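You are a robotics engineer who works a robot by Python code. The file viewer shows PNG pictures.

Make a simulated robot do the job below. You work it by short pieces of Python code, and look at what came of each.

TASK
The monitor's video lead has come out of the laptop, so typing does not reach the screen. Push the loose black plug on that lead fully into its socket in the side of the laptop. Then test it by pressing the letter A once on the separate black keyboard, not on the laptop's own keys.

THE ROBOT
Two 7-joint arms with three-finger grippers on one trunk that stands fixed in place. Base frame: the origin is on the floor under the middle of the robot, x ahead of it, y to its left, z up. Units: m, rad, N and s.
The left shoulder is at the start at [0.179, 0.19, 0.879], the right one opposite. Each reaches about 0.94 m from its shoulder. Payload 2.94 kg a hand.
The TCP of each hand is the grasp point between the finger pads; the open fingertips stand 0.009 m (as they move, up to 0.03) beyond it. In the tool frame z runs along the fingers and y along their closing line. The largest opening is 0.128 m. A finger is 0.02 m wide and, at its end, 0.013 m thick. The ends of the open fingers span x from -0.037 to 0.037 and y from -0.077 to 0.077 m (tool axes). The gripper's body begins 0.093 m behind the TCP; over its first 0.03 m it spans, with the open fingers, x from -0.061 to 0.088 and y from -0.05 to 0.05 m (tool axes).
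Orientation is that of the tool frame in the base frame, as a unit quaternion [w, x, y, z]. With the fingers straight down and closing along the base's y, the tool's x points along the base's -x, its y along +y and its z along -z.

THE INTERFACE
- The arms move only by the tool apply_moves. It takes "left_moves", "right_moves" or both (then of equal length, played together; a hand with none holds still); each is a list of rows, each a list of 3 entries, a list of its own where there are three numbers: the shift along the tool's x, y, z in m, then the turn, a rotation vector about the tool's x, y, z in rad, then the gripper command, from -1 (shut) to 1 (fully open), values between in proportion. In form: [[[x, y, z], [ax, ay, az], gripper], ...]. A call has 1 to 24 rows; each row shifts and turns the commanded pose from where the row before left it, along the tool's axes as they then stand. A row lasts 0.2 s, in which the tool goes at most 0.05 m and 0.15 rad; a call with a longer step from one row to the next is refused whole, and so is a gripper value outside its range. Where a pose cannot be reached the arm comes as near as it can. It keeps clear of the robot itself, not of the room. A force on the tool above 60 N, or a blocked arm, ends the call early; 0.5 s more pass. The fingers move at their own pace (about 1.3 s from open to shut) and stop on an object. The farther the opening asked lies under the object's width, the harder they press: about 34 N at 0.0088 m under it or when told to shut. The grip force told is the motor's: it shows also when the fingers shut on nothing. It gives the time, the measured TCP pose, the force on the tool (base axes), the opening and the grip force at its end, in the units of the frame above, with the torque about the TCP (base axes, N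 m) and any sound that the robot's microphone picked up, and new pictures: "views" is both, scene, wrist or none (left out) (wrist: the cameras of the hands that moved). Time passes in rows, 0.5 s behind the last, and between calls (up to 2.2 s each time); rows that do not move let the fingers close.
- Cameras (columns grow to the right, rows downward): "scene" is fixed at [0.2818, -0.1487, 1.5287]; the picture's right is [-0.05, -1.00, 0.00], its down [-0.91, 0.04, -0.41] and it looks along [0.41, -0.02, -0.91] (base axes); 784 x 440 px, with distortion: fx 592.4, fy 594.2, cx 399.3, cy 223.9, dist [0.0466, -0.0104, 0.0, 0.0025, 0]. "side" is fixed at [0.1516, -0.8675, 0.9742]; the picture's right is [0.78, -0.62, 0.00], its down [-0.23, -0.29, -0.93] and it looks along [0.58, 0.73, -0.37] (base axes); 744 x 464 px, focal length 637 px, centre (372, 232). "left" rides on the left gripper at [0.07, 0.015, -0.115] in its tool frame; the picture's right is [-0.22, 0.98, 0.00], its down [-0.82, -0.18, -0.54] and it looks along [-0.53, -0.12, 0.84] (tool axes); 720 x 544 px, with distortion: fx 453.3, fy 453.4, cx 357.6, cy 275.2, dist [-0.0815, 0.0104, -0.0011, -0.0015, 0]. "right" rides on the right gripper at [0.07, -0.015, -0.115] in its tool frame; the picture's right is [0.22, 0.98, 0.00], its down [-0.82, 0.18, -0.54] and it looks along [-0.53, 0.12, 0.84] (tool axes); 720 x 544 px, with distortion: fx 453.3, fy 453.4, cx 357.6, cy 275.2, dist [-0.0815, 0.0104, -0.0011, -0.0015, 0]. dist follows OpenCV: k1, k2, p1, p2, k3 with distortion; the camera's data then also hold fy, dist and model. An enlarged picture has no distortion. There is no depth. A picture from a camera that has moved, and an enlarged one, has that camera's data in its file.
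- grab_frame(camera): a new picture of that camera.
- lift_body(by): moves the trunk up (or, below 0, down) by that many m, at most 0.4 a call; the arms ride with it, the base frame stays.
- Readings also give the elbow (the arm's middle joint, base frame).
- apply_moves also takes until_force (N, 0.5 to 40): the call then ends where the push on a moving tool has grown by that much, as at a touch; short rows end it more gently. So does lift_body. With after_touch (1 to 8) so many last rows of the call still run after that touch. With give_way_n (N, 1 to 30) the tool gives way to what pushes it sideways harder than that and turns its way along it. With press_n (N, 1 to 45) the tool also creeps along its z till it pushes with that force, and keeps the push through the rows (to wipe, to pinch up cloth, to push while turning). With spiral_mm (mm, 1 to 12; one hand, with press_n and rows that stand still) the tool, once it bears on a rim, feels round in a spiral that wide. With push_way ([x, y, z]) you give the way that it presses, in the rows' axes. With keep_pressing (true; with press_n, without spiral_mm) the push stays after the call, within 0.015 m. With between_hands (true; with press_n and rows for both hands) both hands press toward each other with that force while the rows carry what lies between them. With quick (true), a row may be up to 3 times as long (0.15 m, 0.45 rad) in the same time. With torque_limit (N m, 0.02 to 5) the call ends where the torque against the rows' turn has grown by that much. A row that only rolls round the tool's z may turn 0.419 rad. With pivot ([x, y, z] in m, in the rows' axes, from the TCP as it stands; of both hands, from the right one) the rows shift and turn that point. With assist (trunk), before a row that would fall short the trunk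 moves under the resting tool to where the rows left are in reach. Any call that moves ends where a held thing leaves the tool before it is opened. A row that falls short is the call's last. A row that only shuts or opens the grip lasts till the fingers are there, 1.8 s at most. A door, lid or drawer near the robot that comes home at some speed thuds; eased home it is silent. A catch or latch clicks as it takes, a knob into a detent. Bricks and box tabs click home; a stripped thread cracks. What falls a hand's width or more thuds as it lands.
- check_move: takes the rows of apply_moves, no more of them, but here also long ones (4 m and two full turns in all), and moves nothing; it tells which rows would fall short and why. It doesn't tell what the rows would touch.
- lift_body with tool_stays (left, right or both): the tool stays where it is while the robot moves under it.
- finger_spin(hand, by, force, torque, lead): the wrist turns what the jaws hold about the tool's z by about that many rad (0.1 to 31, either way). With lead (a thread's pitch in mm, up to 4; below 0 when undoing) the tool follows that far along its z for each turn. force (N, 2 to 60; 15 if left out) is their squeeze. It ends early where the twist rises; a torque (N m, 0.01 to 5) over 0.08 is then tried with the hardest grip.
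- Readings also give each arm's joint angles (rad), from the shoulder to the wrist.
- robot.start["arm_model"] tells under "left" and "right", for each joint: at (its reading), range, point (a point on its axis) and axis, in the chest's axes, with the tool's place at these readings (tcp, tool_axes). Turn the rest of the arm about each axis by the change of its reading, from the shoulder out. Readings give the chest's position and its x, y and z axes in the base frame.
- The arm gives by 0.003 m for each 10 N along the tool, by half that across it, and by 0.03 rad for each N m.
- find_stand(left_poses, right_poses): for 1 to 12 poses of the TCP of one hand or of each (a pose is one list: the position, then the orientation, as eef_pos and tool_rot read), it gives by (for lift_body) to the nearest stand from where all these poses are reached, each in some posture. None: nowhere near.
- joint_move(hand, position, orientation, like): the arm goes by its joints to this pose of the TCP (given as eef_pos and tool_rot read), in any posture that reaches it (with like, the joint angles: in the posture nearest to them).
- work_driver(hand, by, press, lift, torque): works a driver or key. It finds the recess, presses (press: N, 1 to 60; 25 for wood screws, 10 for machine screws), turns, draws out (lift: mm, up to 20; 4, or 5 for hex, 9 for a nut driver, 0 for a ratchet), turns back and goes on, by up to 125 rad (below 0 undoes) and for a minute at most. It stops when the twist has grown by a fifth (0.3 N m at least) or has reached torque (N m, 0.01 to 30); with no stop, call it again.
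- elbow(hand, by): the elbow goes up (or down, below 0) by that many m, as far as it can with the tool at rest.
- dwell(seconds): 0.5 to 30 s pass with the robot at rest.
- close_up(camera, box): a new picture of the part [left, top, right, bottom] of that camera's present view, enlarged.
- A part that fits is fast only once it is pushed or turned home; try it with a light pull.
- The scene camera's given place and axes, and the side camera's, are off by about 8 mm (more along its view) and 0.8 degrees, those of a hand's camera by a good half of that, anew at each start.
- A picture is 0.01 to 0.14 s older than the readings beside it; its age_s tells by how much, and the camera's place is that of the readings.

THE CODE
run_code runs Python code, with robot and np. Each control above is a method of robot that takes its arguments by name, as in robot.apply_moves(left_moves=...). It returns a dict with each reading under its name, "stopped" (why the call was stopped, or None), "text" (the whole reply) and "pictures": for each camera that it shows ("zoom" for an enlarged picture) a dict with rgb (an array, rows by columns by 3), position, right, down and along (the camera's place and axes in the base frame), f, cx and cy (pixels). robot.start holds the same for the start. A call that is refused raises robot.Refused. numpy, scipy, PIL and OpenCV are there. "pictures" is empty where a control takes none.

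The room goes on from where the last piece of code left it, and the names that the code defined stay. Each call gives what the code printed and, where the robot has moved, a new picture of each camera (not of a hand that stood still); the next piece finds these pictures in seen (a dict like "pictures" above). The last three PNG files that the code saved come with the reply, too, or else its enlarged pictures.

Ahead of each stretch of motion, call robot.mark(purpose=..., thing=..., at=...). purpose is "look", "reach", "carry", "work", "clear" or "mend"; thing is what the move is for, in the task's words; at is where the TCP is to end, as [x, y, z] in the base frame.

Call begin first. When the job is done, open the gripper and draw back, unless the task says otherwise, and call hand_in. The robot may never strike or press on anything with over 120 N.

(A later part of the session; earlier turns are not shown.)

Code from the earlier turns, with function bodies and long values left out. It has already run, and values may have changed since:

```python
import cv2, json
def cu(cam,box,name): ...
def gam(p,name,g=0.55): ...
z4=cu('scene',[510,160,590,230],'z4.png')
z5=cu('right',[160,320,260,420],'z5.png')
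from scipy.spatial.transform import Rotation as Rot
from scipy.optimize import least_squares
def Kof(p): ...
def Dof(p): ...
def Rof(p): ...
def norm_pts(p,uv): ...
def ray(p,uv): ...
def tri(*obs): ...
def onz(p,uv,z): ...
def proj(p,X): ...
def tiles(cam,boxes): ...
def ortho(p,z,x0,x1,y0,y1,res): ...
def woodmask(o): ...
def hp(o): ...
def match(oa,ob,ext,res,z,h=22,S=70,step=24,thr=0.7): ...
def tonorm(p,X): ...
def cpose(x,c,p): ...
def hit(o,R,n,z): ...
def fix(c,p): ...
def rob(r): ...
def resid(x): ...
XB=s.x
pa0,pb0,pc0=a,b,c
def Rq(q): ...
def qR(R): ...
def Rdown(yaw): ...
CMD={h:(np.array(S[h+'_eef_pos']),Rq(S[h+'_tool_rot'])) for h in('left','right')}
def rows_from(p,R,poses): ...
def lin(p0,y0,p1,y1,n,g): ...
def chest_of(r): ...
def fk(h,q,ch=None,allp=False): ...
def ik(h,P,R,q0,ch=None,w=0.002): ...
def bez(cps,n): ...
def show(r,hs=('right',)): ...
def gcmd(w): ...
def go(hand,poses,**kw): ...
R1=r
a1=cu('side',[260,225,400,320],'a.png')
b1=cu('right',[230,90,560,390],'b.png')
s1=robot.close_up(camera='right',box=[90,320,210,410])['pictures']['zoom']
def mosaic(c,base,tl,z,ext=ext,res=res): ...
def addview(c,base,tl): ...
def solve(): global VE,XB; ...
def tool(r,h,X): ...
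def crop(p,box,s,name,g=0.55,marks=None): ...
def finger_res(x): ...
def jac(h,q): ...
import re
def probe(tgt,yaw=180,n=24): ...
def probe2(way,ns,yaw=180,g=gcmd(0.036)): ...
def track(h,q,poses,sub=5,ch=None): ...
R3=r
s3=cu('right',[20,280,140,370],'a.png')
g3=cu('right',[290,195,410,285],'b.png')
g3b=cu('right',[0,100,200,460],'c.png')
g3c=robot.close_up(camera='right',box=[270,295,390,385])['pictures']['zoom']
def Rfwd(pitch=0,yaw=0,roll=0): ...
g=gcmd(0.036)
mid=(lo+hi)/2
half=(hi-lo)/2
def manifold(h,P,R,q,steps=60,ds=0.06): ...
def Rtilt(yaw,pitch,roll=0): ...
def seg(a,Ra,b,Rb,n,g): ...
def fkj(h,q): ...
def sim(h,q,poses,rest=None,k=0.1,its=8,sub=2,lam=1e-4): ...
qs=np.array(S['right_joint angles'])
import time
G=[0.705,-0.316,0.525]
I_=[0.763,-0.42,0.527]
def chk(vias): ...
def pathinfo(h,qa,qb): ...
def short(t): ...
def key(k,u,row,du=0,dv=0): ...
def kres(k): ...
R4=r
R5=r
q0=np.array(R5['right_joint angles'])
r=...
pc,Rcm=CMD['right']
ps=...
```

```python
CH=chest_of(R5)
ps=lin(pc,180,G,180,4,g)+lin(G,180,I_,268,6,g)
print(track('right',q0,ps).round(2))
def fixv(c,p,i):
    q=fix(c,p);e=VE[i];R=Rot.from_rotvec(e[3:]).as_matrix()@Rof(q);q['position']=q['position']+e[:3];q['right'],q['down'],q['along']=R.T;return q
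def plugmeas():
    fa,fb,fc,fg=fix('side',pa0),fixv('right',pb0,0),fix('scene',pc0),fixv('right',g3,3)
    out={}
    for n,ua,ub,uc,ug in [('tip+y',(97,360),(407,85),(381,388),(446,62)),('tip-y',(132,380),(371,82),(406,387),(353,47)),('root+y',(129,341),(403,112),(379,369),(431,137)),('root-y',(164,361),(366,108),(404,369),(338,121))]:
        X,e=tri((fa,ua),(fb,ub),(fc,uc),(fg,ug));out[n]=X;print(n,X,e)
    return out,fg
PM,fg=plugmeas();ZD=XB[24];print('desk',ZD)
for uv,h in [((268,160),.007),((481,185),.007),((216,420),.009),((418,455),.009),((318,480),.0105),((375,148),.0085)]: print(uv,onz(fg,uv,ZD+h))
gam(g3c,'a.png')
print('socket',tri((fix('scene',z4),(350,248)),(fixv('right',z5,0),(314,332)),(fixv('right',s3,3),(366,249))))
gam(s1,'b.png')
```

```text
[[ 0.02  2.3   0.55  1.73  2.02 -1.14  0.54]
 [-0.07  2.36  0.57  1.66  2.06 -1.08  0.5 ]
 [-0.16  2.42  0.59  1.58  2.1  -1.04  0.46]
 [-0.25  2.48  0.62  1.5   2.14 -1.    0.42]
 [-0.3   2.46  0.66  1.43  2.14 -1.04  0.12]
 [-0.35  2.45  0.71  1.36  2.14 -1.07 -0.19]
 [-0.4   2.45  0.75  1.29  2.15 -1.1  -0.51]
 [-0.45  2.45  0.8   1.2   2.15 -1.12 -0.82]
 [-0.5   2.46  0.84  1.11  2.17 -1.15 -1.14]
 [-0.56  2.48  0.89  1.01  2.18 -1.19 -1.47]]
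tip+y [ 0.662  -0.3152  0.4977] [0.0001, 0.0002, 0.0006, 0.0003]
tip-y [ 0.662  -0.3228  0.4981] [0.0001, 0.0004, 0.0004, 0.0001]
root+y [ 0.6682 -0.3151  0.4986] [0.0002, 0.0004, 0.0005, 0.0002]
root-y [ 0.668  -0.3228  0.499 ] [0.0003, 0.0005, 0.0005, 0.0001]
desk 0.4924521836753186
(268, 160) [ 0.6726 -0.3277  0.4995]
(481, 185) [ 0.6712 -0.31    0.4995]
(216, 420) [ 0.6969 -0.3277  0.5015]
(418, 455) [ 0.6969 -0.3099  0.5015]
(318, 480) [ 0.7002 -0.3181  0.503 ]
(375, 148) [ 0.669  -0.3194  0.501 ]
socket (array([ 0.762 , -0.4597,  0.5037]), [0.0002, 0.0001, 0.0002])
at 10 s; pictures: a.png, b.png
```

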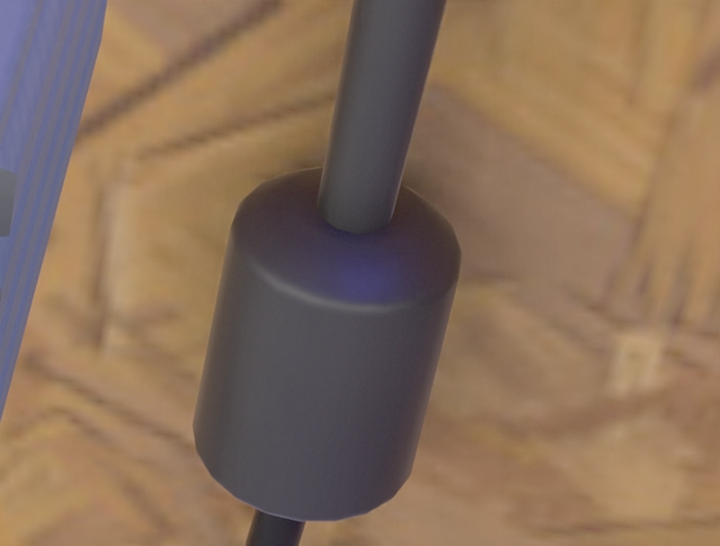

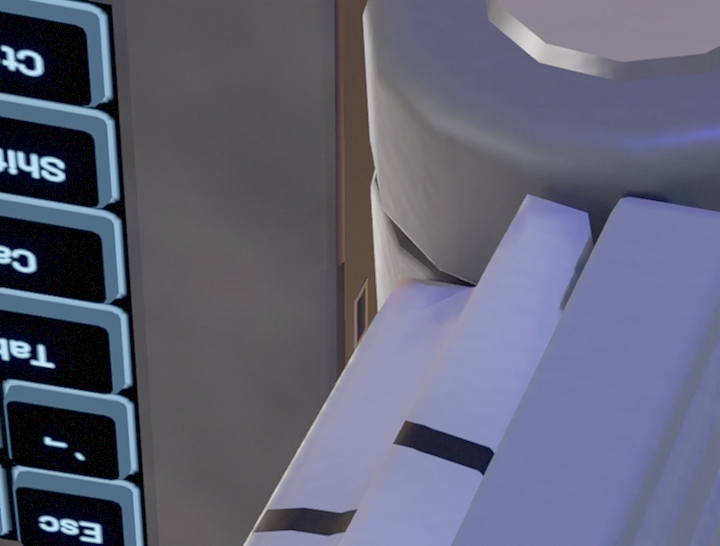

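```python
p3=np.array([0.635,-0.324,0.60])
q=np.array(R3['right_joint angles'])
for ra,rb in((R3,R4),(R4,R5)):
    q=np.array(ra['right_joint angles']);ca,cb=chest_of(ra),chest_of(rb)
    for t in np.linspace(0.1,1,10):
        CH=(ca[0]+(cb[0]-ca[0])*t,ca[1]+(cb[1]-ca[1])*t);q=track('right',q,[(p3+[0.001,0.001,0.001],Rdown(180),0)],1)[-1]
    print(q.round(3),rb['right_joint angles'])
CH=chest_of(R3)
for t in ([0.655,-0.322,0.578],[0.635,-0.324,0.555],[0.685,-0.334,0.6]):
    print('R3',t,track('right',R3['right_joint angles'],lin(p3,180,t,180,4,0))[-1].round(2))
CH=chest_of(R5)
for x,y,z in ((0.708,-0.316,0.53),(0.712,-0.37,0.53),(0.717,-0.42,0.53),(0.728,-0.316,0.56),(0.728,-0.37,0.56),(0.732,-0.42,0.56)):
    ps=lin(pc,180,[0.68,y,z],268,4,g)+lin([0.68,y,z],268,[x,y,z],268,4,g)
    print('R5',x,y,z,track('right',q0,ps)[-1].round(2))
```

```text
[ 0.011  2.284  0.541  1.767  1.994 -1.12   0.564] [0.019, 2.285, 0.532, 1.77, 1.995, -1.115, 0.559]
[ 0.116  2.243  0.536  1.792  1.991 -1.212  0.575] [0.115, 2.239, 0.541, 1.792, 1.986, -1.215, 0.574]
R3 [0.655, -0.322, 0.578] [-0.3   2.44  0.58  1.6   2.08 -0.92  0.48]
R3 [0.635, -0.324, 0.555] [-0.31  2.43  0.55  1.67  2.03 -0.86  0.52]
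R3 [0.685, -0.334, 0.6] [-0.32  2.47  0.62  1.47  2.16 -1.    0.37]
R5 0.708 -0.316 0.53 [-0.32  2.44  0.75  1.48  2.07 -1.07 -1.08]
R5 0.712 -0.37 0.53 [-0.33  2.39  0.72  1.4   2.1  -1.09 -1.22]
R5 0.717 -0.42 0.53 [-0.36  2.36  0.7   1.28  2.14 -1.11 -1.37]
R5 0.728 -0.316 0.56 [-0.3   2.47  0.77  1.39  2.12 -1.14 -1.14]
R5 0.728 -0.37 0.56 [-0.3   2.41  0.73  1.32  2.13 -1.16 -1.26]
R5 0.732 -0.42 0.56 [-0.33  2.39  0.71  1.21  2.18 -1.18 -1.4 ]
at 10 s; pictures: none, as the robot has not moved
```

```python
CH=chest_of(R5);ql=np.array(R5['left_joint angles'])
CMD['left']=(np.array([0.4879,0.0097,0.6344]),Rdown(180));pl,Rl=CMD['left']
def probe3(h,q,ps,verbose=True):
    p_,R_=CMD[h]
    t=short(robot.check_move(**{h+'_moves':rows_from(p_,R_,ps)})['text'])
    bad=[int(x) for x in re.findall(r'\d+',t.split('(')[0])]
    Q=track(h,q,ps,2)
    if verbose: print(' '.join(('[%.2f]' if k+1 in bad else '%.2f')%Q[k,0] for k in range(len(ps))),'|',Q[(bad[0] if bad else len(ps))-1].round(2),t[t.find('('):][:45] if bad else 'ok')
    return bad,Q,t
for a,b in (([0.70,0.33,0.525],[0.50,0.36,0.45]),([0.70,0.33,0.525],[0.55,0.33,0.3]),([0.70,0.33,0.525],[0.5,0.55,0.5]),([0.62,0.2,0.5],[0.55,0.2,0.25]),([0.70,0.33,0.525],[0.78,0.43,0.525])):
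    probe3('left',ql,lin(pl,180,a,180,4,1)+lin(a,180,b,180,20,1))
print()
for n in (6,8,11,14,20):
    probe3('right',q0,lin(pc,180,G,180,4,g)+lin(G,180,I_,268,n,g))
```

```text
1.89 1.74 1.64 1.61 1.58 1.55 1.52 1.49 1.46 1.43 1.40 1.37 1.34 1.31 1.29 1.26 1.23 1.21 1.19 1.16 1.14 1.12 1.11 1.09 | [ 1.09  1.98 -0.77  2.23  1.5  -0.97  0.79] ok
1.89 1.74 1.64 1.61 1.58 1.54 1.51 1.48 1.45 1.43 1.40 1.37 1.34 1.32 1.29 1.27 1.25 1.22 1.20 1.18 1.16 1.14 1.12 1.10 | [ 1.1   1.47 -0.82  1.9   1.17 -1.11  0.8 ] ok
1.89 1.74 1.64 1.61 1.57 1.53 1.50 1.46 1.42 1.37 1.33 1.29 1.26 1.22 1.20 1.17 1.16 1.15 1.14 1.14 1.14 1.14 1.15 1.15 | [ 1.15  2.23 -1.06  1.84  2.07 -0.82 -0.04] ok
1.92 1.80 1.69 1.61 1.59 1.57 1.55 1.53 1.51 1.49 1.47 1.45 1.43 1.41 1.39 1.38 1.36 1.35 1.33 1.32 1.30 1.29 1.27 1.26 | [ 1.26  1.16 -0.99  1.87  0.94 -1.25  1.05] ok
1.89 1.74 1.64 1.61 1.61 1.62 1.62 1.63 1.63 1.64 1.64 1.65 1.66 1.67 1.67 1.68 1.69 1.70 1.71 1.72 1.73 1.74 1.75 1.77 | [ 1.77  1.32 -0.74  1.1   1.37 -1.65  0.17] ok

0.02 -0.07 -0.16 -0.25 [-0.30] [-0.35] [-0.40] [-0.45] [-0.50] [-0.56] | [-0.3   2.46  0.66  1.43  2.14 -1.04  0.12] (row 5: the arm would meet the robot's body; 
0.02 -0.07 -0.16 -0.25 [-0.28] [-0.32] [-0.36] [-0.40] [-0.43] [-0.47] [-0.52] [-0.56] | [-0.28  2.47  0.65  1.45  2.14 -1.03  0.19] (row 5: the arm would meet the robot's body; 
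0.02 -0.07 -0.16 -0.25 [-0.27] [-0.30] -0.33 -0.35 [-0.38] -0.41 [-0.44] -0.47 -0.50 [-0.53] [-0.56] | [-0.27  2.47  0.64  1.46  2.14 -1.02  0.26] (row 5: the arm would meet the robot's body; 
0.02 -0.07 -0.16 -0.25 [-0.27] [-0.29] [-0.31] -0.33 -0.35 -0.37 -0.40 -0.42 -0.44 -0.46 [-0.49] -0.51 [-0.53] -0.56 | [-0.27  2.47  0.64  1.47  2.14 -1.02  0.29] (row 5: the arm would meet the robot's body; 
0.02 -0.07 -0.16 -0.25 [-0.26] [-0.28] [-0.29] -0.31 -0.32 [-0.33] -0.35 -0.36 -0.38 -0.40 [-0.41] [-0.43] -0.44 -0.46 -0.47 -0.49 -0.51 -0.52 [-0.54] -0.56 | [-0.26  2.47  0.63  1.48  2.14 -1.01  0.33] (row 5: the arm would meet the robot's body;
at 10 s; pictures: scene, side
```

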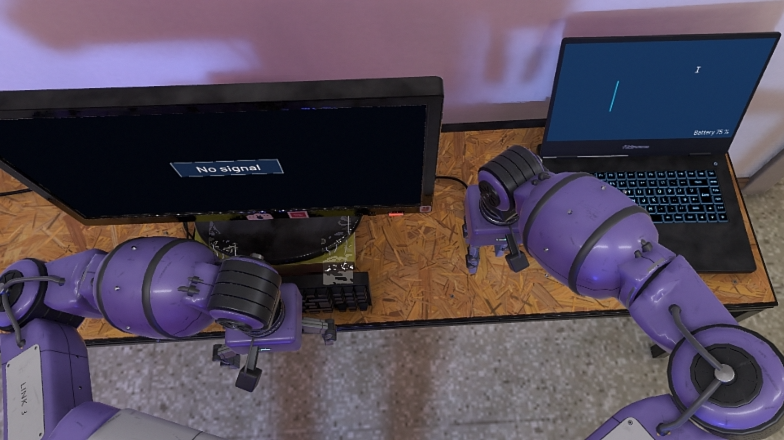

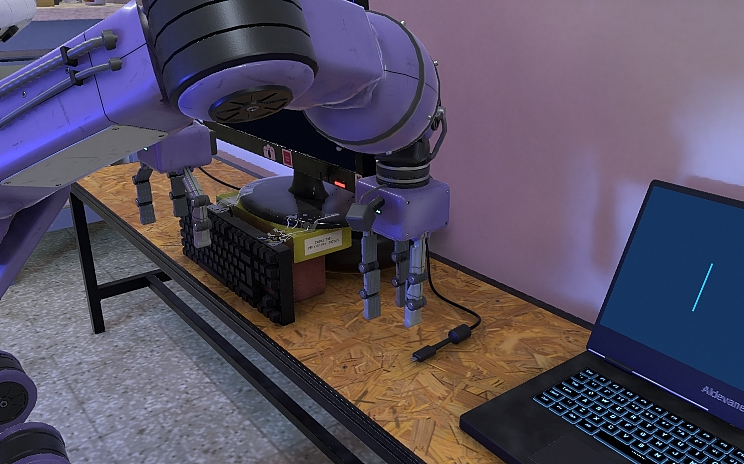

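```python
for yaw in (180,220,268):
  for n in (5,10,20):
    print('trans',yaw,n,end=': ');probe3('right',q0,lin(pc,180,[0.70,-0.32,0.535],yaw,4,g)+lin([0.70,-0.32,0.535],yaw,I_,yaw,n,g))
for n in (5,10,20):
    print('high',n,end=': ');probe3('right',q0,lin(pc,180,[0.763,-0.40,0.66],268,4,g)+lin([0.763,-0.40,0.66],268,[0.763,-0.40,0.53],268,n,g))
for n in (5,10,20):
    print('side',n,end=': ');probe3('right',q0,lin(pc,180,[0.72,-0.58,0.58],268,4,g)+lin([0.72,-0.58,0.58],268,[0.763,-0.40,0.56],268,n,g))
```

```text
trans 180 5: 0.03 -0.05 -0.13 -0.21 -0.25 [-0.30] [-0.35] [-0.41] [-0.48] | [-0.3   2.46  0.64  1.35  2.19 -1.06  0.27] (row 6: the arm would meet the robot's body; 
trans 180 10: 0.03 -0.05 -0.13 -0.21 -0.23 -0.25 [-0.28] [-0.30] [-0.32] [-0.35] [-0.38] [-0.41] [-0.44] [-0.48] | [-0.28  2.46  0.63  1.4   2.18 -1.05  0.31] (row 7: the arm would meet the robot's body; 
trans 180 20: 0.03 -0.05 -0.13 -0.21 -0.22 -0.23 -0.24 -0.25 -0.26 [-0.28] [-0.29] [-0.30] [-0.31] [-0.32] [-0.34] [-0.35] [-0.37] [-0.38] [-0.39] [-0.41] [-0.43] [-0.44] [-0.46] [-0.48] | [-0.28  2.46  0.63  1.4   2.18 -1.05  0.31] (row 10: the arm would meet the robot's body;
trans 220 5: 0.02 -0.07 -0.16 -0.25 -0.29 [-0.33] [-0.38] [-0.44] [-0.50] | [-0.33  2.44  0.7   1.35  2.15 -1.08 -0.41] (row 6: the arm would meet the robot's body; 
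trans 220 10: 0.02 -0.07 -0.16 -0.25 -0.27 -0.29 [-0.31] [-0.33] [-0.36] [-0.38] [-0.41] [-0.44] [-0.47] [-0.50] | [-0.31  2.44  0.69  1.39  2.13 -1.07 -0.37] (row 7: the arm would meet the robot's body; 
trans 220 20: 0.02 -0.07 -0.16 -0.25 -0.26 -0.27 -0.28 -0.29 -0.30 [-0.31] [-0.32] [-0.33] [-0.34] [-0.36] [-0.37] [-0.38] [-0.39] [-0.41] [-0.42] [-0.44] [-0.45] [-0.47] [-0.48] [-0.50] | [-0.31  2.44  0.69  1.39  2.13 -1.07 -0.37] (row 10: the arm would meet the robot's body;
trans 268 5: 0.01 -0.10 -0.20 -0.29 [-0.33] [-0.37] [-0.41] [-0.47] [-0.53] | [-0.33  2.41  0.75  1.44  2.07 -1.09 -1.15] (row 5: the arm would meet the robot's body; 
trans 268 10: 0.01 -0.10 -0.20 -0.29 [-0.31] -0.33 [-0.35] [-0.37] [-0.39] [-0.41] [-0.44] [-0.47] [-0.49] [-0.53] | [-0.31  2.41  0.75  1.48  2.06 -1.09 -1.11] (row 5: the arm would meet the robot's body; 
trans 268 20: 0.01 -0.10 -0.20 -0.29 -0.30 -0.31 -0.32 -0.33 -0.34 [-0.35] [-0.36] [-0.37] [-0.38] [-0.39] [-0.40] [-0.41] [-0.43] [-0.44] [-0.45] [-0.47] [-0.48] [-0.49] [-0.51] [-0.53] | [-0.35  2.42  0.76  1.39  2.09 -1.1  -1.19] (row 10: the arm would meet the robot's body;
high 5: 0.04 -0.05 -0.14 -0.26 [-0.30] [-0.34] [-0.39] [-0.44] [-0.49] | [-0.3   2.47  0.8   1.05  2.19 -1.36 -1.42] (row 5: the arm would meet the robot's body; 
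high 10: 0.04 -0.05 -0.14 -0.26 -0.27 [-0.30] [-0.32] [-0.34] [-0.36] [-0.39] [-0.41] [-0.44] [-0.47] [-0.49] | [-0.3   2.47  0.8   1.05  2.19 -1.36 -1.42] (row 6: the arm would meet the robot's body; 
high 20: 0.04 -0.05 -0.14 -0.26 -0.26 -0.27 -0.29 [-0.30] [-0.31] [-0.32] [-0.33] [-0.34] [-0.35] [-0.36] [-0.38] [-0.39] [-0.40] [-0.41] [-0.43] [-0.44] [-0.45] [-0.47] [-0.48] [-0.49] | [-0.3   2.47  0.8   1.05  2.19 -1.36 -1.42] (row 8: the arm would meet the robot's body; 
side 5: 0.05 -0.06 -0.23 [-0.52] [-0.46] [-0.42] [-0.40] [-0.39] [-0.39] | [-0.52  2.36  0.72  0.72  2.35 -1.33 -1.87] (row 4: the arm would meet the robot's body; 
side 10: 0.05 -0.06 -0.23 [-0.52] [-0.48] [-0.46] [-0.44] [-0.42] [-0.41] [-0.40] [-0.39] [-0.39] [-0.39] [-0.39] | [-0.52  2.36  0.72  0.72  2.35 -1.33 -1.87] (row 4: the arm would meet the robot's body; 
side 20: 0.05 -0.06 -0.23 [-0.52] [-0.50] [-0.48] [-0.47] [-0.46] [-0.44] [-0.44] [-0.43] [-0.42] [-0.41] [-0.41] [-0.40] [-0.40] [-0.40] [-0.39] [-0.39] [-0.39] [-0.39] [-0.39] [-0.39] [-0.39] | [-0.52  2.36  0.72  0.72  2.35 -1.33 -1.87] (row 4: the arm would meet the robot's body;
at 10 s; pictures: scene, side
```

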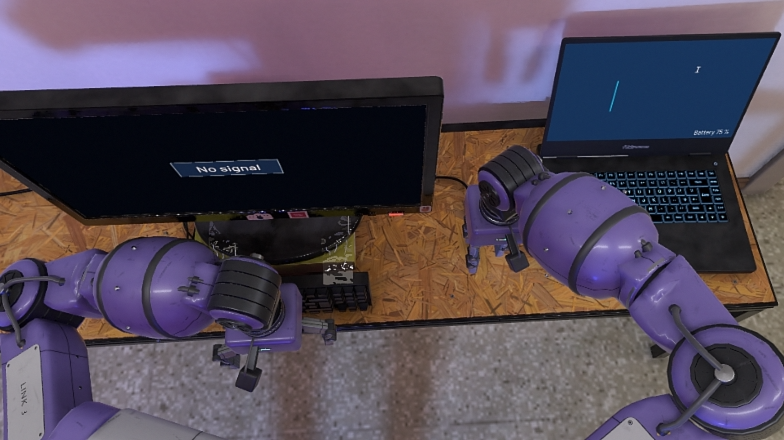

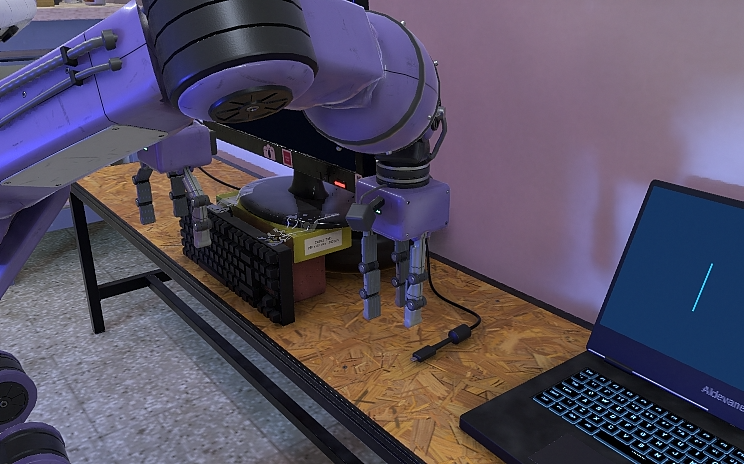

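```python
def ikb(h,P,R,qi,lo_,hi_,w=0.001):
    def f(q):
        p,r,_,_=fkj(h,q);return np.r_[(p-P),0.5*cv2.Rodrigues(R.T@r)[0].ravel(),w*(q-qi)]
    s=least_squares(f,np.clip(qi,lo_+1e-3,hi_-1e-3),bounds=(lo_,hi_));return s.x,np.linalg.norm(s.fun[:6])
def best_j1(P,R,qi,sign=1):
    M=manifold('right',np.array(P),R,qi,steps=40,ds=0.08)
    M=np.array([q for q in M if np.linalg.norm(fkj('right',q)[0]-P)<5e-4])
    return M[np.argmax(sign*M[:,0])] if len(M) else None
CH=chest_of(R3)
for P,R in (([0.6,0.2,0.4],Rdown(180)),([0.7,-0.1,0.5],Rdown(180)),([0.9,0,0.6],Rfwd()),([1.0,-0.35,0.8],Rfwd()),([0.8,-0.35,0.53],Rdown(268)),([0.705,-0.316,0.525],Rdown(180))):
    print(P,'regular min j1',best_j1(P,R,np.array([1.4,0.9,0,1.3,1,-1.2,0.]),-1))
CH=chest_of(R5)
for roll in (0,3,6,9,12):
  for lean in (-5,0,5):
    R=Rot.from_euler('yx',[-roll,-lean],degrees=True).as_matrix()@Rdown(268)
    P=np.array([0.763,-0.421,0.5037])-R@[0,0,0.022]
    print(roll,lean,P.round(3),best_j1(P,R,np.array([-0.4,2.5,0.6,1.1,2.3,-1.1,-1.5])))
```

```text
[0.6, 0.2, 0.4] regular min j1 [ 1.4164 -0.3608 -0.017   1.124  -0.3324 -1.7466  0.5484]
[0.7, -0.1, 0.5] regular min j1 [ 1.4484  0.5129 -0.2642  1.5159  0.5951 -2.0071  0.5993]
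[0.9, 0, 0.6] regular min j1 [ 1.2993  0.0136 -0.0072  1.3126 -1.0774 -0.4059  0.9964]
[1.0, -0.35, 0.8] regular min j1 [ 1.5117  0.8353 -0.0123  1.2012  0.3797 -0.4098  0.2618]
[0.8, -0.35, 0.53] regular min j1 [ 1.6185  0.7596 -0.0021  0.9378  0.5308 -1.8362 -1.5397]
[0.705, -0.316, 0.525] regular min j1 [ 1.3136  0.8194 -0.0117  1.4843  0.7329 -1.9869  0.2739]
0 -5 [ 0.763 -0.423  0.526] [-0.4432  2.5648  0.5136  0.9535  2.602  -1.1118 -1.6796]
0 0 [ 0.763 -0.421  0.526] [-0.4194  2.5656  0.5408  1.015   2.4541 -1.0889 -1.5646]
0 5 [ 0.763 -0.419  0.526] [-0.4156  2.5637  0.5929  1.0662  2.2922 -1.09   -1.4429]
3 -5 [ 0.762 -0.423  0.526] [-0.3554  2.5656  0.3837  1.0485  2.6731 -1.002  -1.6985]
3 0 [ 0.762 -0.421  0.526] [-0.3353  2.5656  0.4194  1.1051  2.5076 -0.9801 -1.5697]
3 5 [ 0.762 -0.419  0.526] [-0.3314  2.5647  0.4699  1.1528  2.3356 -0.9812 -1.4362]
6 -5 [ 0.761 -0.423  0.525] [-0.2829  2.5656  0.2858  1.1339  2.7239 -0.8999 -1.7167]
6 0 [ 0.761 -0.421  0.526] [-0.2647  2.5656  0.3242  1.1869  2.5433 -0.8779 -1.5736]
6 5 [ 0.761 -0.419  0.525] [-0.2607  2.5656  0.3729  1.2319  2.3592 -0.8791 -1.4265]
9 -5 [ 0.76  -0.423  0.525] [-0.2215  2.5636  0.2098  1.2116  2.7609 -0.8032 -1.7339]
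9 0 [ 0.76  -0.421  0.525] [-0.2049  2.5635  0.2497  1.2618  2.5629 -0.781  -1.574 ]
9 5 [ 0.76  -0.419  0.525] [-0.2006  2.5656  0.2944  1.3047  2.3668 -0.7821 -1.4124]
12 -5 [ 0.758 -0.423  0.525] [-0.1669  2.5656  0.1387  1.2833  2.8047 -0.708  -1.7605]
12 0 [ 0.758 -0.421  0.525] [-0.1511  2.5656  0.1788  1.3311  2.5858 -0.6842 -1.58  ]
12 5 [ 0.758 -0.419  0.525] [-0.1489  2.5644  0.2292  1.3723  2.3602 -0.689  -1.3922]
at 10 s; pictures: none, as the robot has not moved
```

```python
def pat(ps,h='right'):
    p_,R_=CMD[h];t=short(robot.check_move(**{h+'_moves':rows_from(p_,R_,ps)})['text'])
    bad=[int(x) for x in re.findall(r'\d+',t.split('(')[0])]
    return ''.join('x' if k+1 in bad else '.' for k in range(len(ps))),t[t.find('('):][:130] if bad else ''
for y1 in (90,150,175,185,200,230,268,300):
    print(y1,*pat(lin(pc,180,G,180,4,g)+lin(G,180,I_,y1,20,g)))
for G2 in ([0.705,-0.316,0.535],[0.70,-0.32,0.535],[0.70,-0.32,0.56],[0.707,-0.319,0.521]):
    print(G2,*pat(lin(pc,180,G2,180,4,g)+lin(G2,180,I_,268,20,g)))
    print(G2,*pat(lin(pc,180,G2,180,4,g)+lin(G2,180,I_,180,20,g)))
for roll in (6,9,12,15):
    R=Rot.from_euler('y',-roll,degrees=True).as_matrix()@Rdown(268)
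    print(roll,*pat(lin(pc,180,G,180,4,g)+seg(G,Rdown(180),I_,R,20,g)))
```

```text
90 ....xxxxxxxxxxxxxxxxxxxx (row 5: the arm would meet the robot's body; short by 0.006 m and 0.07 rad; another posture of the arm reaches the last pose)
150 ....xxxxxxxxxxxxxxxxxxxx (row 5: the arm would meet the robot's body; short by 0.006 m and 0.017 rad; another posture of the arm reaches the last pose)
175 ....xxxxxxxxxxxxxxxxxxxx (row 5: the arm would meet the robot's body; short by 0.006 m and 0.0 rad; another posture of the arm reaches the last pose)
185 ....xxxxxxxxxxxxxxxxxxxx (row 5: the arm would meet the robot's body; short by 0.006 m and 0.0 rad; another posture of the arm reaches the last pose)
200 ....xxxxxxxxxxxxx.x..xxx (row 5: the arm would meet the robot's body; short by 0.006 m and 0.017 rad; another posture of the arm reaches the last pose)
230 ....xxxxx.x...xx....xx.. (row 5: the arm would meet the robot's body; short by 0.006 m and 0.052 rad; another posture of the arm reaches the last pose)
268 ....xxx..x....xx......x. (row 5: the arm would meet the robot's body; short by 0.006 m and 0.07 rad; another posture of the arm reaches the last pose)
300 ....xxx.........x....... (row 5: the arm would meet the robot's body; short by 0.006 m and 0.105 rad; another posture of the arm reaches the last pose)
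[0.705, -0.316, 0.535] .......xxxxx...x.....x.. (row 8: the arm would meet the robot's body; short by 0.005 m and 0.07 rad; another posture of the arm reaches the last pose)
[0.705, -0.316, 0.535] .......xxxxxxxxxxxxxxxxx (row 8: the arm would meet the robot's body; short by 0.005 m and 0.0 rad; another posture of the arm reaches the last pose)
[0.7, -0.32, 0.535] .........xx.xxxx......x. (row 10: the arm would meet the robot's body; short by 0.006 m and 0.07 rad; another posture of the arm reaches the last pose)
[0.7, -0.32, 0.535] .........xxxxxxxxxxxxxxx (row 10: the arm would meet the robot's body; short by 0.004 m and 0.0 rad; another posture of the arm reaches the last pose)
[0.7, -0.32, 0.56] ............xxxxxx.x.x.. (row 13: the arm would meet the robot's body; short by 0.005 m and 0.052 rad; another posture of the arm reaches the last pose)
[0.7, -0.32, 0.56] ...........xxxxxxxxxxxxx (row 12: the arm would meet the robot's body; short by 0.005 m and 0.0 rad; another posture of the arm reaches the last pose)
[0.707, -0.319, 0.521] ...x...xxx.....x........ (row 4: the arm would meet the robot's body; short by 0.007 m and 0.0 rad; another posture of the arm reaches the last pose)
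[0.707, -0.319, 0.521] ...x..xxxxxxxxxxxxxxxxxx (row 4: the arm would meet the robot's body; short by 0.007 m and 0.0 rad; another posture of the arm reaches the last pose)
6 ....x.x............x..x. (row 5: the arm would meet the robot's body; short by 0.006 m and 0.087 rad; the last pose is in reach with the trunk moved by 0.0
9 ....x.................xx (row 5: the arm would meet the robot's body; short by 0.006 m and 0.087 rad; the last pose is in reach with the trunk moved by 0.0
12 ....x................... (row 5: the arm would meet the robot's body; short by 0.006 m and 0.087 rad; the last pose is in reach with the trunk moved by 0.0
15 ....x................... (row 5: the arm would meet the robot's body; short by 0.006 m and 0.087 rad; the last pose is in reach with the trunk moved by 0.1
at 10 s; pictures: scene, side
```

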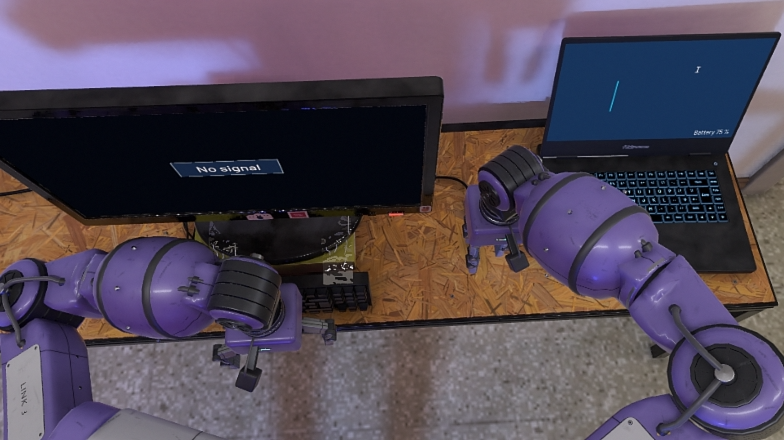

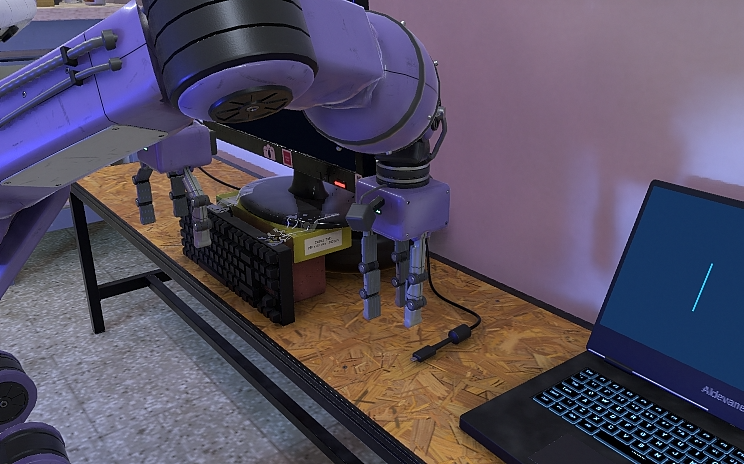

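```python
fs3=fixv('right',s3,3);f4_=fix('scene',z4);fs1=fixv('right',s1,2)
SOCK,e=tri((f4_,(350,248)),(fixv('right',z5,0),(314,332)),(fs3,(366,249)));print(SOCK,e)
# laptop wall direction from its lower edge
fb3=fixv('right',g3b,3)
for zz in (0.002,0.003,0.004):
    A_=onz(fb3,(136,0),ZD+zz);B_=onz(fb3,(186,500),ZD+zz);print(A_,B_,np.degrees(np.arctan2(B_[1]-A_[1],B_[0]-A_[0])))
def onplane(p,uv,P,n):
    o,d=ray(p,uv);return o+d*((P-o)@n)/(d@n)
a=np.radians(-1.7);NIN=np.array([np.sin(a),-np.cos(a),0])
for n,uv in dict(o1=(375,196),o2=(383,272),o3=(358,303),o4=(349,224),i1=(371,209),i2=(376,272),i3=(362,288),i4=(355,227),top=(323,250),bot=(402,250)).items():
    print(n,((onplane(fs3,uv,SOCK,NIN)-SOCK)*1000).round(2))
a=cu('side',[300,40,480,260],'a.png');gam(a,'a.png')
b=cu('scene',[400,60,660,260],'b.png');gam(b,'b.png')
```

```text
[ 0.762  -0.4597  0.5037] [0.0002, 0.0001, 0.0002]
[ 0.6385 -0.4559  0.4945] [ 0.8791 -0.4657  0.4945] -2.316978329948188
[ 0.6382 -0.4554  0.4955] [ 0.8777 -0.4651  0.4955] -2.316978329948184
[ 0.6378 -0.4548  0.4965] [ 0.8762 -0.4645  0.4965] -2.316978329948182
o1 [-4.59  0.14 -2.87]
o2 [ 5.49 -0.16 -2.66]
o3 [ 5.53 -0.16  2.27]
o4 [-4.86  0.14  2.07]
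i1 [-3.63  0.11 -1.92]
i2 [ 4.47 -0.13 -1.45]
i3 [ 4.34 -0.13  1.27]
i4 [-3.72  0.11  1.14]
top [-5.35  0.16  6.79]
bot [ 5.64 -0.17 -6.48]
at 10 s; pictures: a.png, b.png
```

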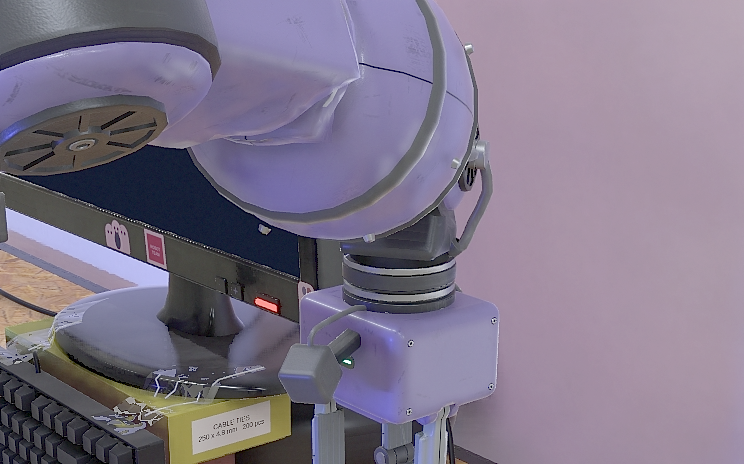

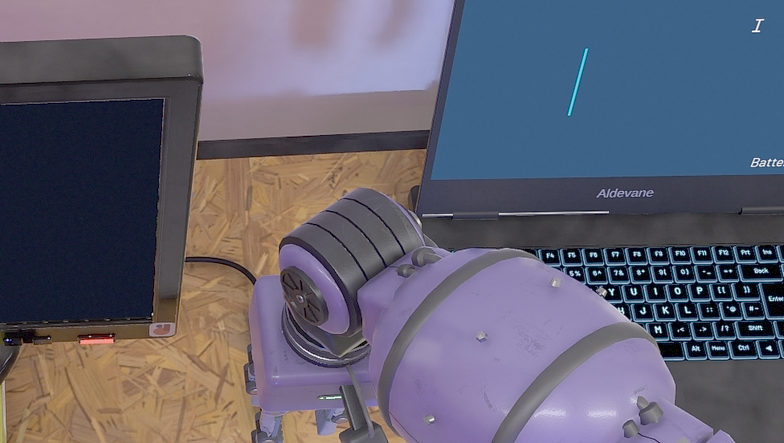

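```python
G=[0.706,-0.319,0.523];PRE=[0.763,-0.405,0.527];FIN=[0.763,-0.423,0.527]
for up in (0.0,0.015,0.03):
  for n in (4,6,8,10,11,12,13):
    Gu=np.array(G)+[0,0,up]
    ps=lin(pc,180,Gu,180,3,g)+lin(Gu,180,PRE,268,n,g);m=24-len(ps)
    s_,t=pat(ps+lin(PRE,268,FIN,268,m,g));print(up,n,s_[:3],s_[3:3+n],s_[3+n:])
```

```text
0.0 4 ..x xxxx xxxxxxxxxxxxxxxxx
0.0 6 ..x xxxxxx xxxxxxxxxxxxxxx
0.0 8 ..x xxxxxxxx xxxxxxxxxxxxx
0.0 10 ..x xxxxxxxxxx xxxxxxxxxxx
0.0 11 ..x .....xxxxx. ..........
0.0 12 ..x ......xxx.xx .........
0.0 13 ..x .......xxxxx. ........
0.015 4 ... xxxx xxxxxxxxxxxxxxxxx
0.015 6 ... .xxxxx xxxxxxxxxxxxxxx
0.015 8 ... .xxxxxxx xxxxxxxxxxxxx
0.015 10 ... .xxxxxxxxx xxxxxxxxxxx
0.015 11 ... .xxx.x..x.. ..........
0.015 12 ... ..xxxx.....x .........
0.015 13 ... ..xxxx..x..x. ........
0.03 4 ... .xxx xxxxxxxxxxxxxxxxx
0.03 6 ... .xxxxx xxxxxxxxxxxxxxx
0.03 8 ... ..xxxxxx xxxxxxxxxxxxx
0.03 10 ... ...xxxxxxx xxxxxxxxxxx
0.03 11 ... ...xxxx.x.. ..........
0.03 12 ... ...xxxxxx... .........
0.03 13 ... ....xxxxx..x. ........
at 10 s; pictures: scene, side
```

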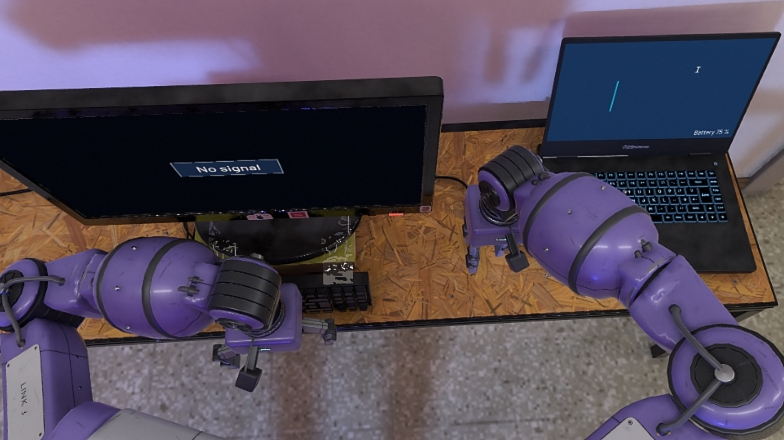

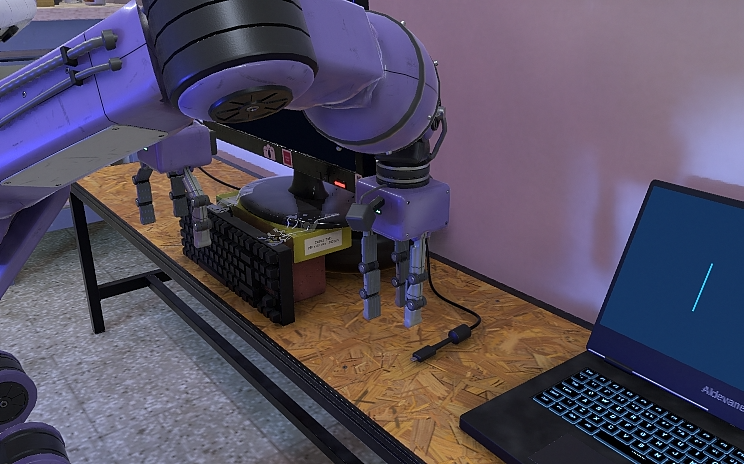

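```python
for via in ([[0.5,0.36,0.45],[0.3,0.55,0.5],[0.33,0.5,0.75],[0.5,0.335,0.72]],[[0.5,0.4,0.5],[0.25,0.55,0.6],[0.36,0.40,0.80],[0.53,0.335,0.70]]):
    ps=[];a=pl
    for b in via+[[0.635,0.324,0.60]]: ps+=lin(a,180,b,180,1,1);a=b
    ps+=lin(a,180,[0.706,0.319,0.523],180,3,1)+lin([0.706,0.319,0.523],180,[0.763,0.42,0.527],180,10,1)+lin([0.763,0.42,0.527],180,[0.84,0.36,0.47],180,6,1)
    p_,R_=CMD['left'];print(*pat(ps,'left'));print(track('left',ql,ps,12)[:,:2].round(2).T)
```

```text
.xxxx................... (row 2: joint 2 at its end (1 is at the shoulder); short by 0.007 m and 0.0 rad; another posture of the arm reaches the last pose)
[[1.07 1.34 2.24 2.13 1.98 1.96 1.95 1.93 1.93 1.93 1.93 1.94 1.94 1.94 1.94 1.95 1.95 1.96 1.97 1.97 1.98 2.   2.01 2.02]
 [1.98 2.57 2.57 2.08 1.72 1.65 1.58 1.51 1.51 1.51 1.5  1.5  1.5  1.49 1.48 1.47 1.46 1.45 1.4  1.35 1.3  1.24 1.18 1.12]]
.xxx.................... (row 2: joint 2 at its end (1 is at the shoulder); short by 0.156 m and 0.0 rad; another posture of the arm reaches the last pose)
[[1.12 1.48 2.27 2.05 1.94 1.92 1.91 1.9  1.9  1.9  1.9  1.9  1.91 1.91 1.91 1.92 1.92 1.93 1.94 1.95 1.96 1.98 1.99 2.01]
 [2.18 2.57 2.55 2.01 1.72 1.65 1.58 1.5  1.5  1.5  1.5  1.49 1.49 1.48 1.48 1.47 1.46 1.45 1.4  1.34 1.29 1.23 1.17 1.11]]
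at 10 s; pictures: scene, side
```

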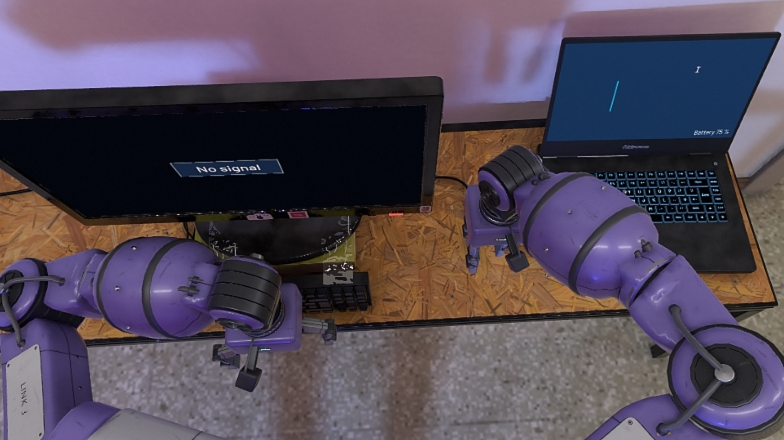

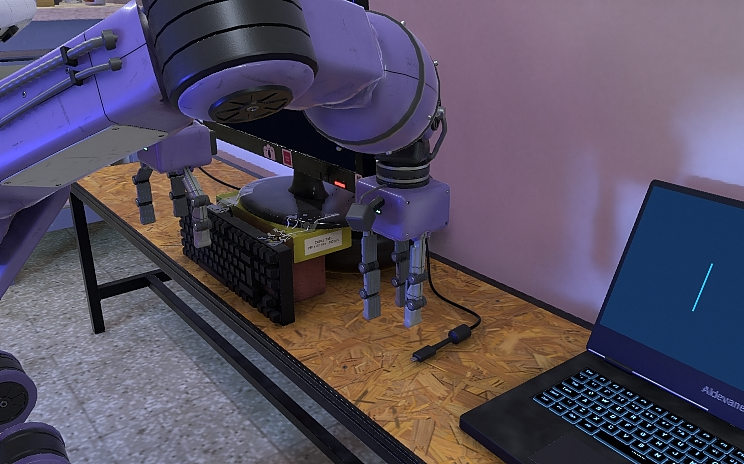

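```python
RG=Rtilt(180.3,4);G=np.array([0.705,-0.3188,0.5225]);print(RG)
def carry(G,RG,PRE,RP,n,c1,c2,ypow=1.0,g=-1):
    pts=bez([G,np.array(G)+c1,np.array(PRE)+c2,PRE],n);rv=Rot.from_matrix(RP@RG.T).as_rotvec()
    return [(p,Rot.from_rotvec(rv*((k+1)/n)**ypow).as_matrix()@RG,g) for k,p in enumerate(pts)]
rng=np.random.default_rng(1);t0=time.time()
for i in range(30):
    n=int(rng.integers(12,19));c1=rng.uniform([-0.02,-0.03,0.02],[0.02,0.0,0.08]);c2=rng.uniform([-0.03,0.0,0.0],[0.01,0.05,0.08]);yp=rng.uniform(1,1.08)
    ps=seg(pc,Rcm,G,RG,3,g)+carry(G,RG,[0.763,-0.40,0.53],Rdown(268),n,c1,c2,yp,g)
    print(n,c1.round(3),c2.round(3),pat(ps)[0])
print(time.time()-t0)
```

```text
[[-0.9976 -0.0052  0.0698]
 [-0.0052  1.      0.    ]
 [-0.0698 -0.0004 -0.9976]]
15 [ 0.018 -0.026  0.077] [-0.018  0.021  0.066] ............x.xxxx
15 [ 0.002 -0.029  0.065] [-0.008  0.016  0.063] ...........x.xxxxx
12 [-0.015 -0.018  0.032] [-0.02   0.038  0.022] ........x.xxxxx
15 [ 0.019 -0.001  0.063] [-0.008  0.014  0.013] ...........xxxxxxx
14 [-0.015 -0.011  0.067] [-0.005  0.046  0.003] .........x..xxxx.
15 [-0.002 -0.028  0.058] [0.004 0.03  0.021] ...........xxxxx..
16 [ 0.    -0.007  0.029] [0.003 0.034 0.063] ...........xxxxxxxx
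15 [ 0.012 -0.024  0.025] [0.004 0.043 0.07 ] ..........xxxxxxxx
16 [-0.02  -0.011  0.063] [0.003 0.014 0.017] ............x.xxxxx
13 [ 0.012 -0.001  0.029] [-0.011  0.045  0.034] ........xxxxx.xx
18 [ 0.007 -0.002  0.07 ] [0.005 0.033 0.02 ] ............xxxxxxx..
12 [-0.012 -0.005  0.024] [0.003 0.008 0.03 ] ........x.xxxxx
12 [-0.013 -0.018  0.02 ] [-0.02   0.021  0.008] ........x.xxxxx
16 [-0.005 -0.008  0.059] [-0.013  0.043  0.051] ...........x.xxxxxx
13 [ 0.002 -0.024  0.08 ] [-0.02   0.013  0.006] ..........x.xxxx
14 [ 0.011 -0.009  0.028] [-0.015  0.021  0.053] ..........xxxxxxx
13 [ 0.014 -0.008  0.042] [-0.012  0.018  0.009] ........xxxxx.xx
16 [-0.009 -0.021  0.039] [-0.007  0.049  0.062] ...........xxxxxx..
16 [ 0.004 -0.002  0.061] [-0.01   0.004  0.039] ............xxxxxxx
17 [-0.015 -0.015  0.067] [-0.018  0.038  0.042] .............x.xxxxx
12 [-0.004 -0.021  0.071] [-0.025  0.037  0.015] .........x.xxxx
18 [-0.011 -0.005  0.043] [0.009 0.031 0.055] .............xxxxxxxx
15 [-0.004 -0.002  0.032] [0.01  0.038 0.029] .........xxxxxx...
14 [-0.005 -0.019  0.05 ] [-0.029  0.025  0.078] ...........x.xxxx
15 [-0.002 -0.024  0.074] [-0.029  0.015  0.08 ] ............x.xxxx
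17 [ 0.014 -0.012  0.068] [-0.005  0.018  0.061] ............x.xxxxxx
12 [-0.005 -0.016  0.028] [-0.021  0.028  0.031] ........x.xxxxx
15 [ 0.004 -0.004  0.064] [-0.006  0.014  0.063] ...........x.xxxxx
15 [ 0.019 -0.014  0.066] [-0.009  0.031  0.003] ..........xxxxx...
12 [ 0.007 -0.013  0.03 ] [0.008 0.008 0.041] ........xxxxxxx
9.93176007270813
at 10 s; pictures: scene, side
```

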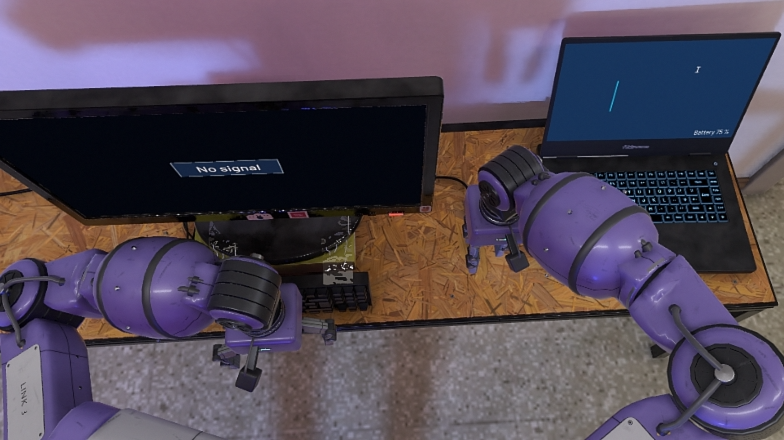

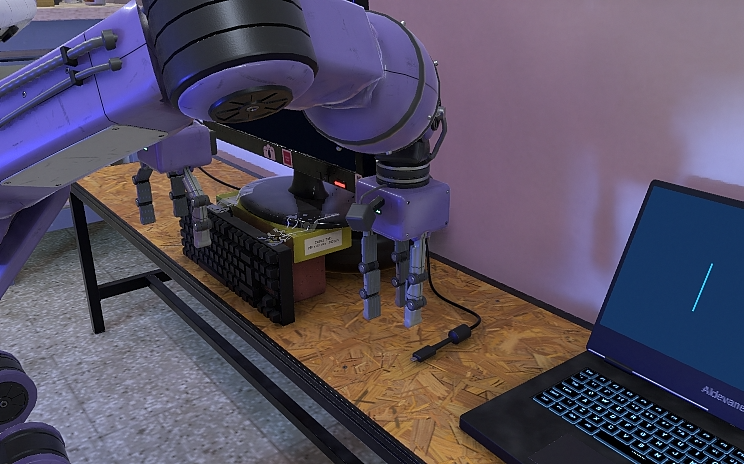

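```python
fgc=fixv('right',g3c,3)
for uv,h in [((232,232),.011),((462,262),.011),((193,425),.0125),((412,470),.0125),((356,234),.014),((345,300),.0215),((352,0),.009),((445,0),.009)]: print(uv,onz(fgc,uv,ZD+h))
fa,fb=fix('side',a1),fixv('right',b1,2)
for n,ua,ub in[('front finger tip outer',(238,382),(470,55)),('front finger tip inner',(309,357),(430,176)),('single tip',(428,410),(207,171))]:
    X,e=tri((fa,ua),(fb,ub));print(n,tool(R1,'right',X),e)
RG=Rtilt(180.3,3)
tipc=np.array([0.6681+0.0385,-0.3187,ZD+0.003])
G=tipc-RG@[0,0,0.028];HOV=G+[0,0,0.022];print(G)
robot.mark(purpose='reach',thing='loose black plug',at=G.tolist())
pts=bez([pc,[0.70,-0.32,0.59],HOV],5);rv=Rot.from_matrix(RG@Rcm.T).as_rotvec()
ps=[(p,Rot.from_rotvec(rv*(k+1)/5).as_matrix()@Rcm,g) for k,p in enumerate(pts)]
print(pat(ps+seg(HOV,RG,G,RG,3,g)))
r=go('right',ps);show(r);R6=r
h6=cu('right',[280,110,480,330],'a.png');gam(h6,'a.png')
s6=cu('side',[395,295,505,375],'b.png');gam(s6,'b.png')
```

```text
(232, 232) [ 0.7429 -0.3297  0.5035]
(462, 262) [ 0.7421 -0.3076  0.5035]
(193, 425) [ 0.767  -0.3298  0.505 ]
(412, 470) [ 0.7687 -0.3074  0.505 ]
(356, 234) [ 0.7382 -0.3184  0.5065]
(345, 300) [ 0.7398 -0.3188  0.514 ]
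(352, 0) [ 0.7154 -0.3231  0.5015]
(445, 0) [ 0.7137 -0.3149  0.5015]
front finger tip outer [0.0369 0.0187 0.0276] [0.0001, 0.0001]
front finger tip inner [0.017  0.0185 0.0274] [0.0001, 0.0001]
single tip [ 0.0096 -0.0183  0.0285] [0.0002, 0.0002]
[ 0.7051 -0.3187  0.5234]
('........', '')
stopped: None t 11.3
right pos [0.7058, -0.3189, 0.5478] rot [0.027, -0.006, 1.0, -0.001] F [-0.8, 0.7, -0.3] T [-0.04, -0.01, -0.01] open 0.0354 gf 0.1 
 q [-0.152, 2.45, 0.567, 1.553, 2.112, -0.986, 0.442] elbow [0.4142, -0.4198, 0.9443]
at 11 s; pictures: scene, right, side, a.png, b.png
```

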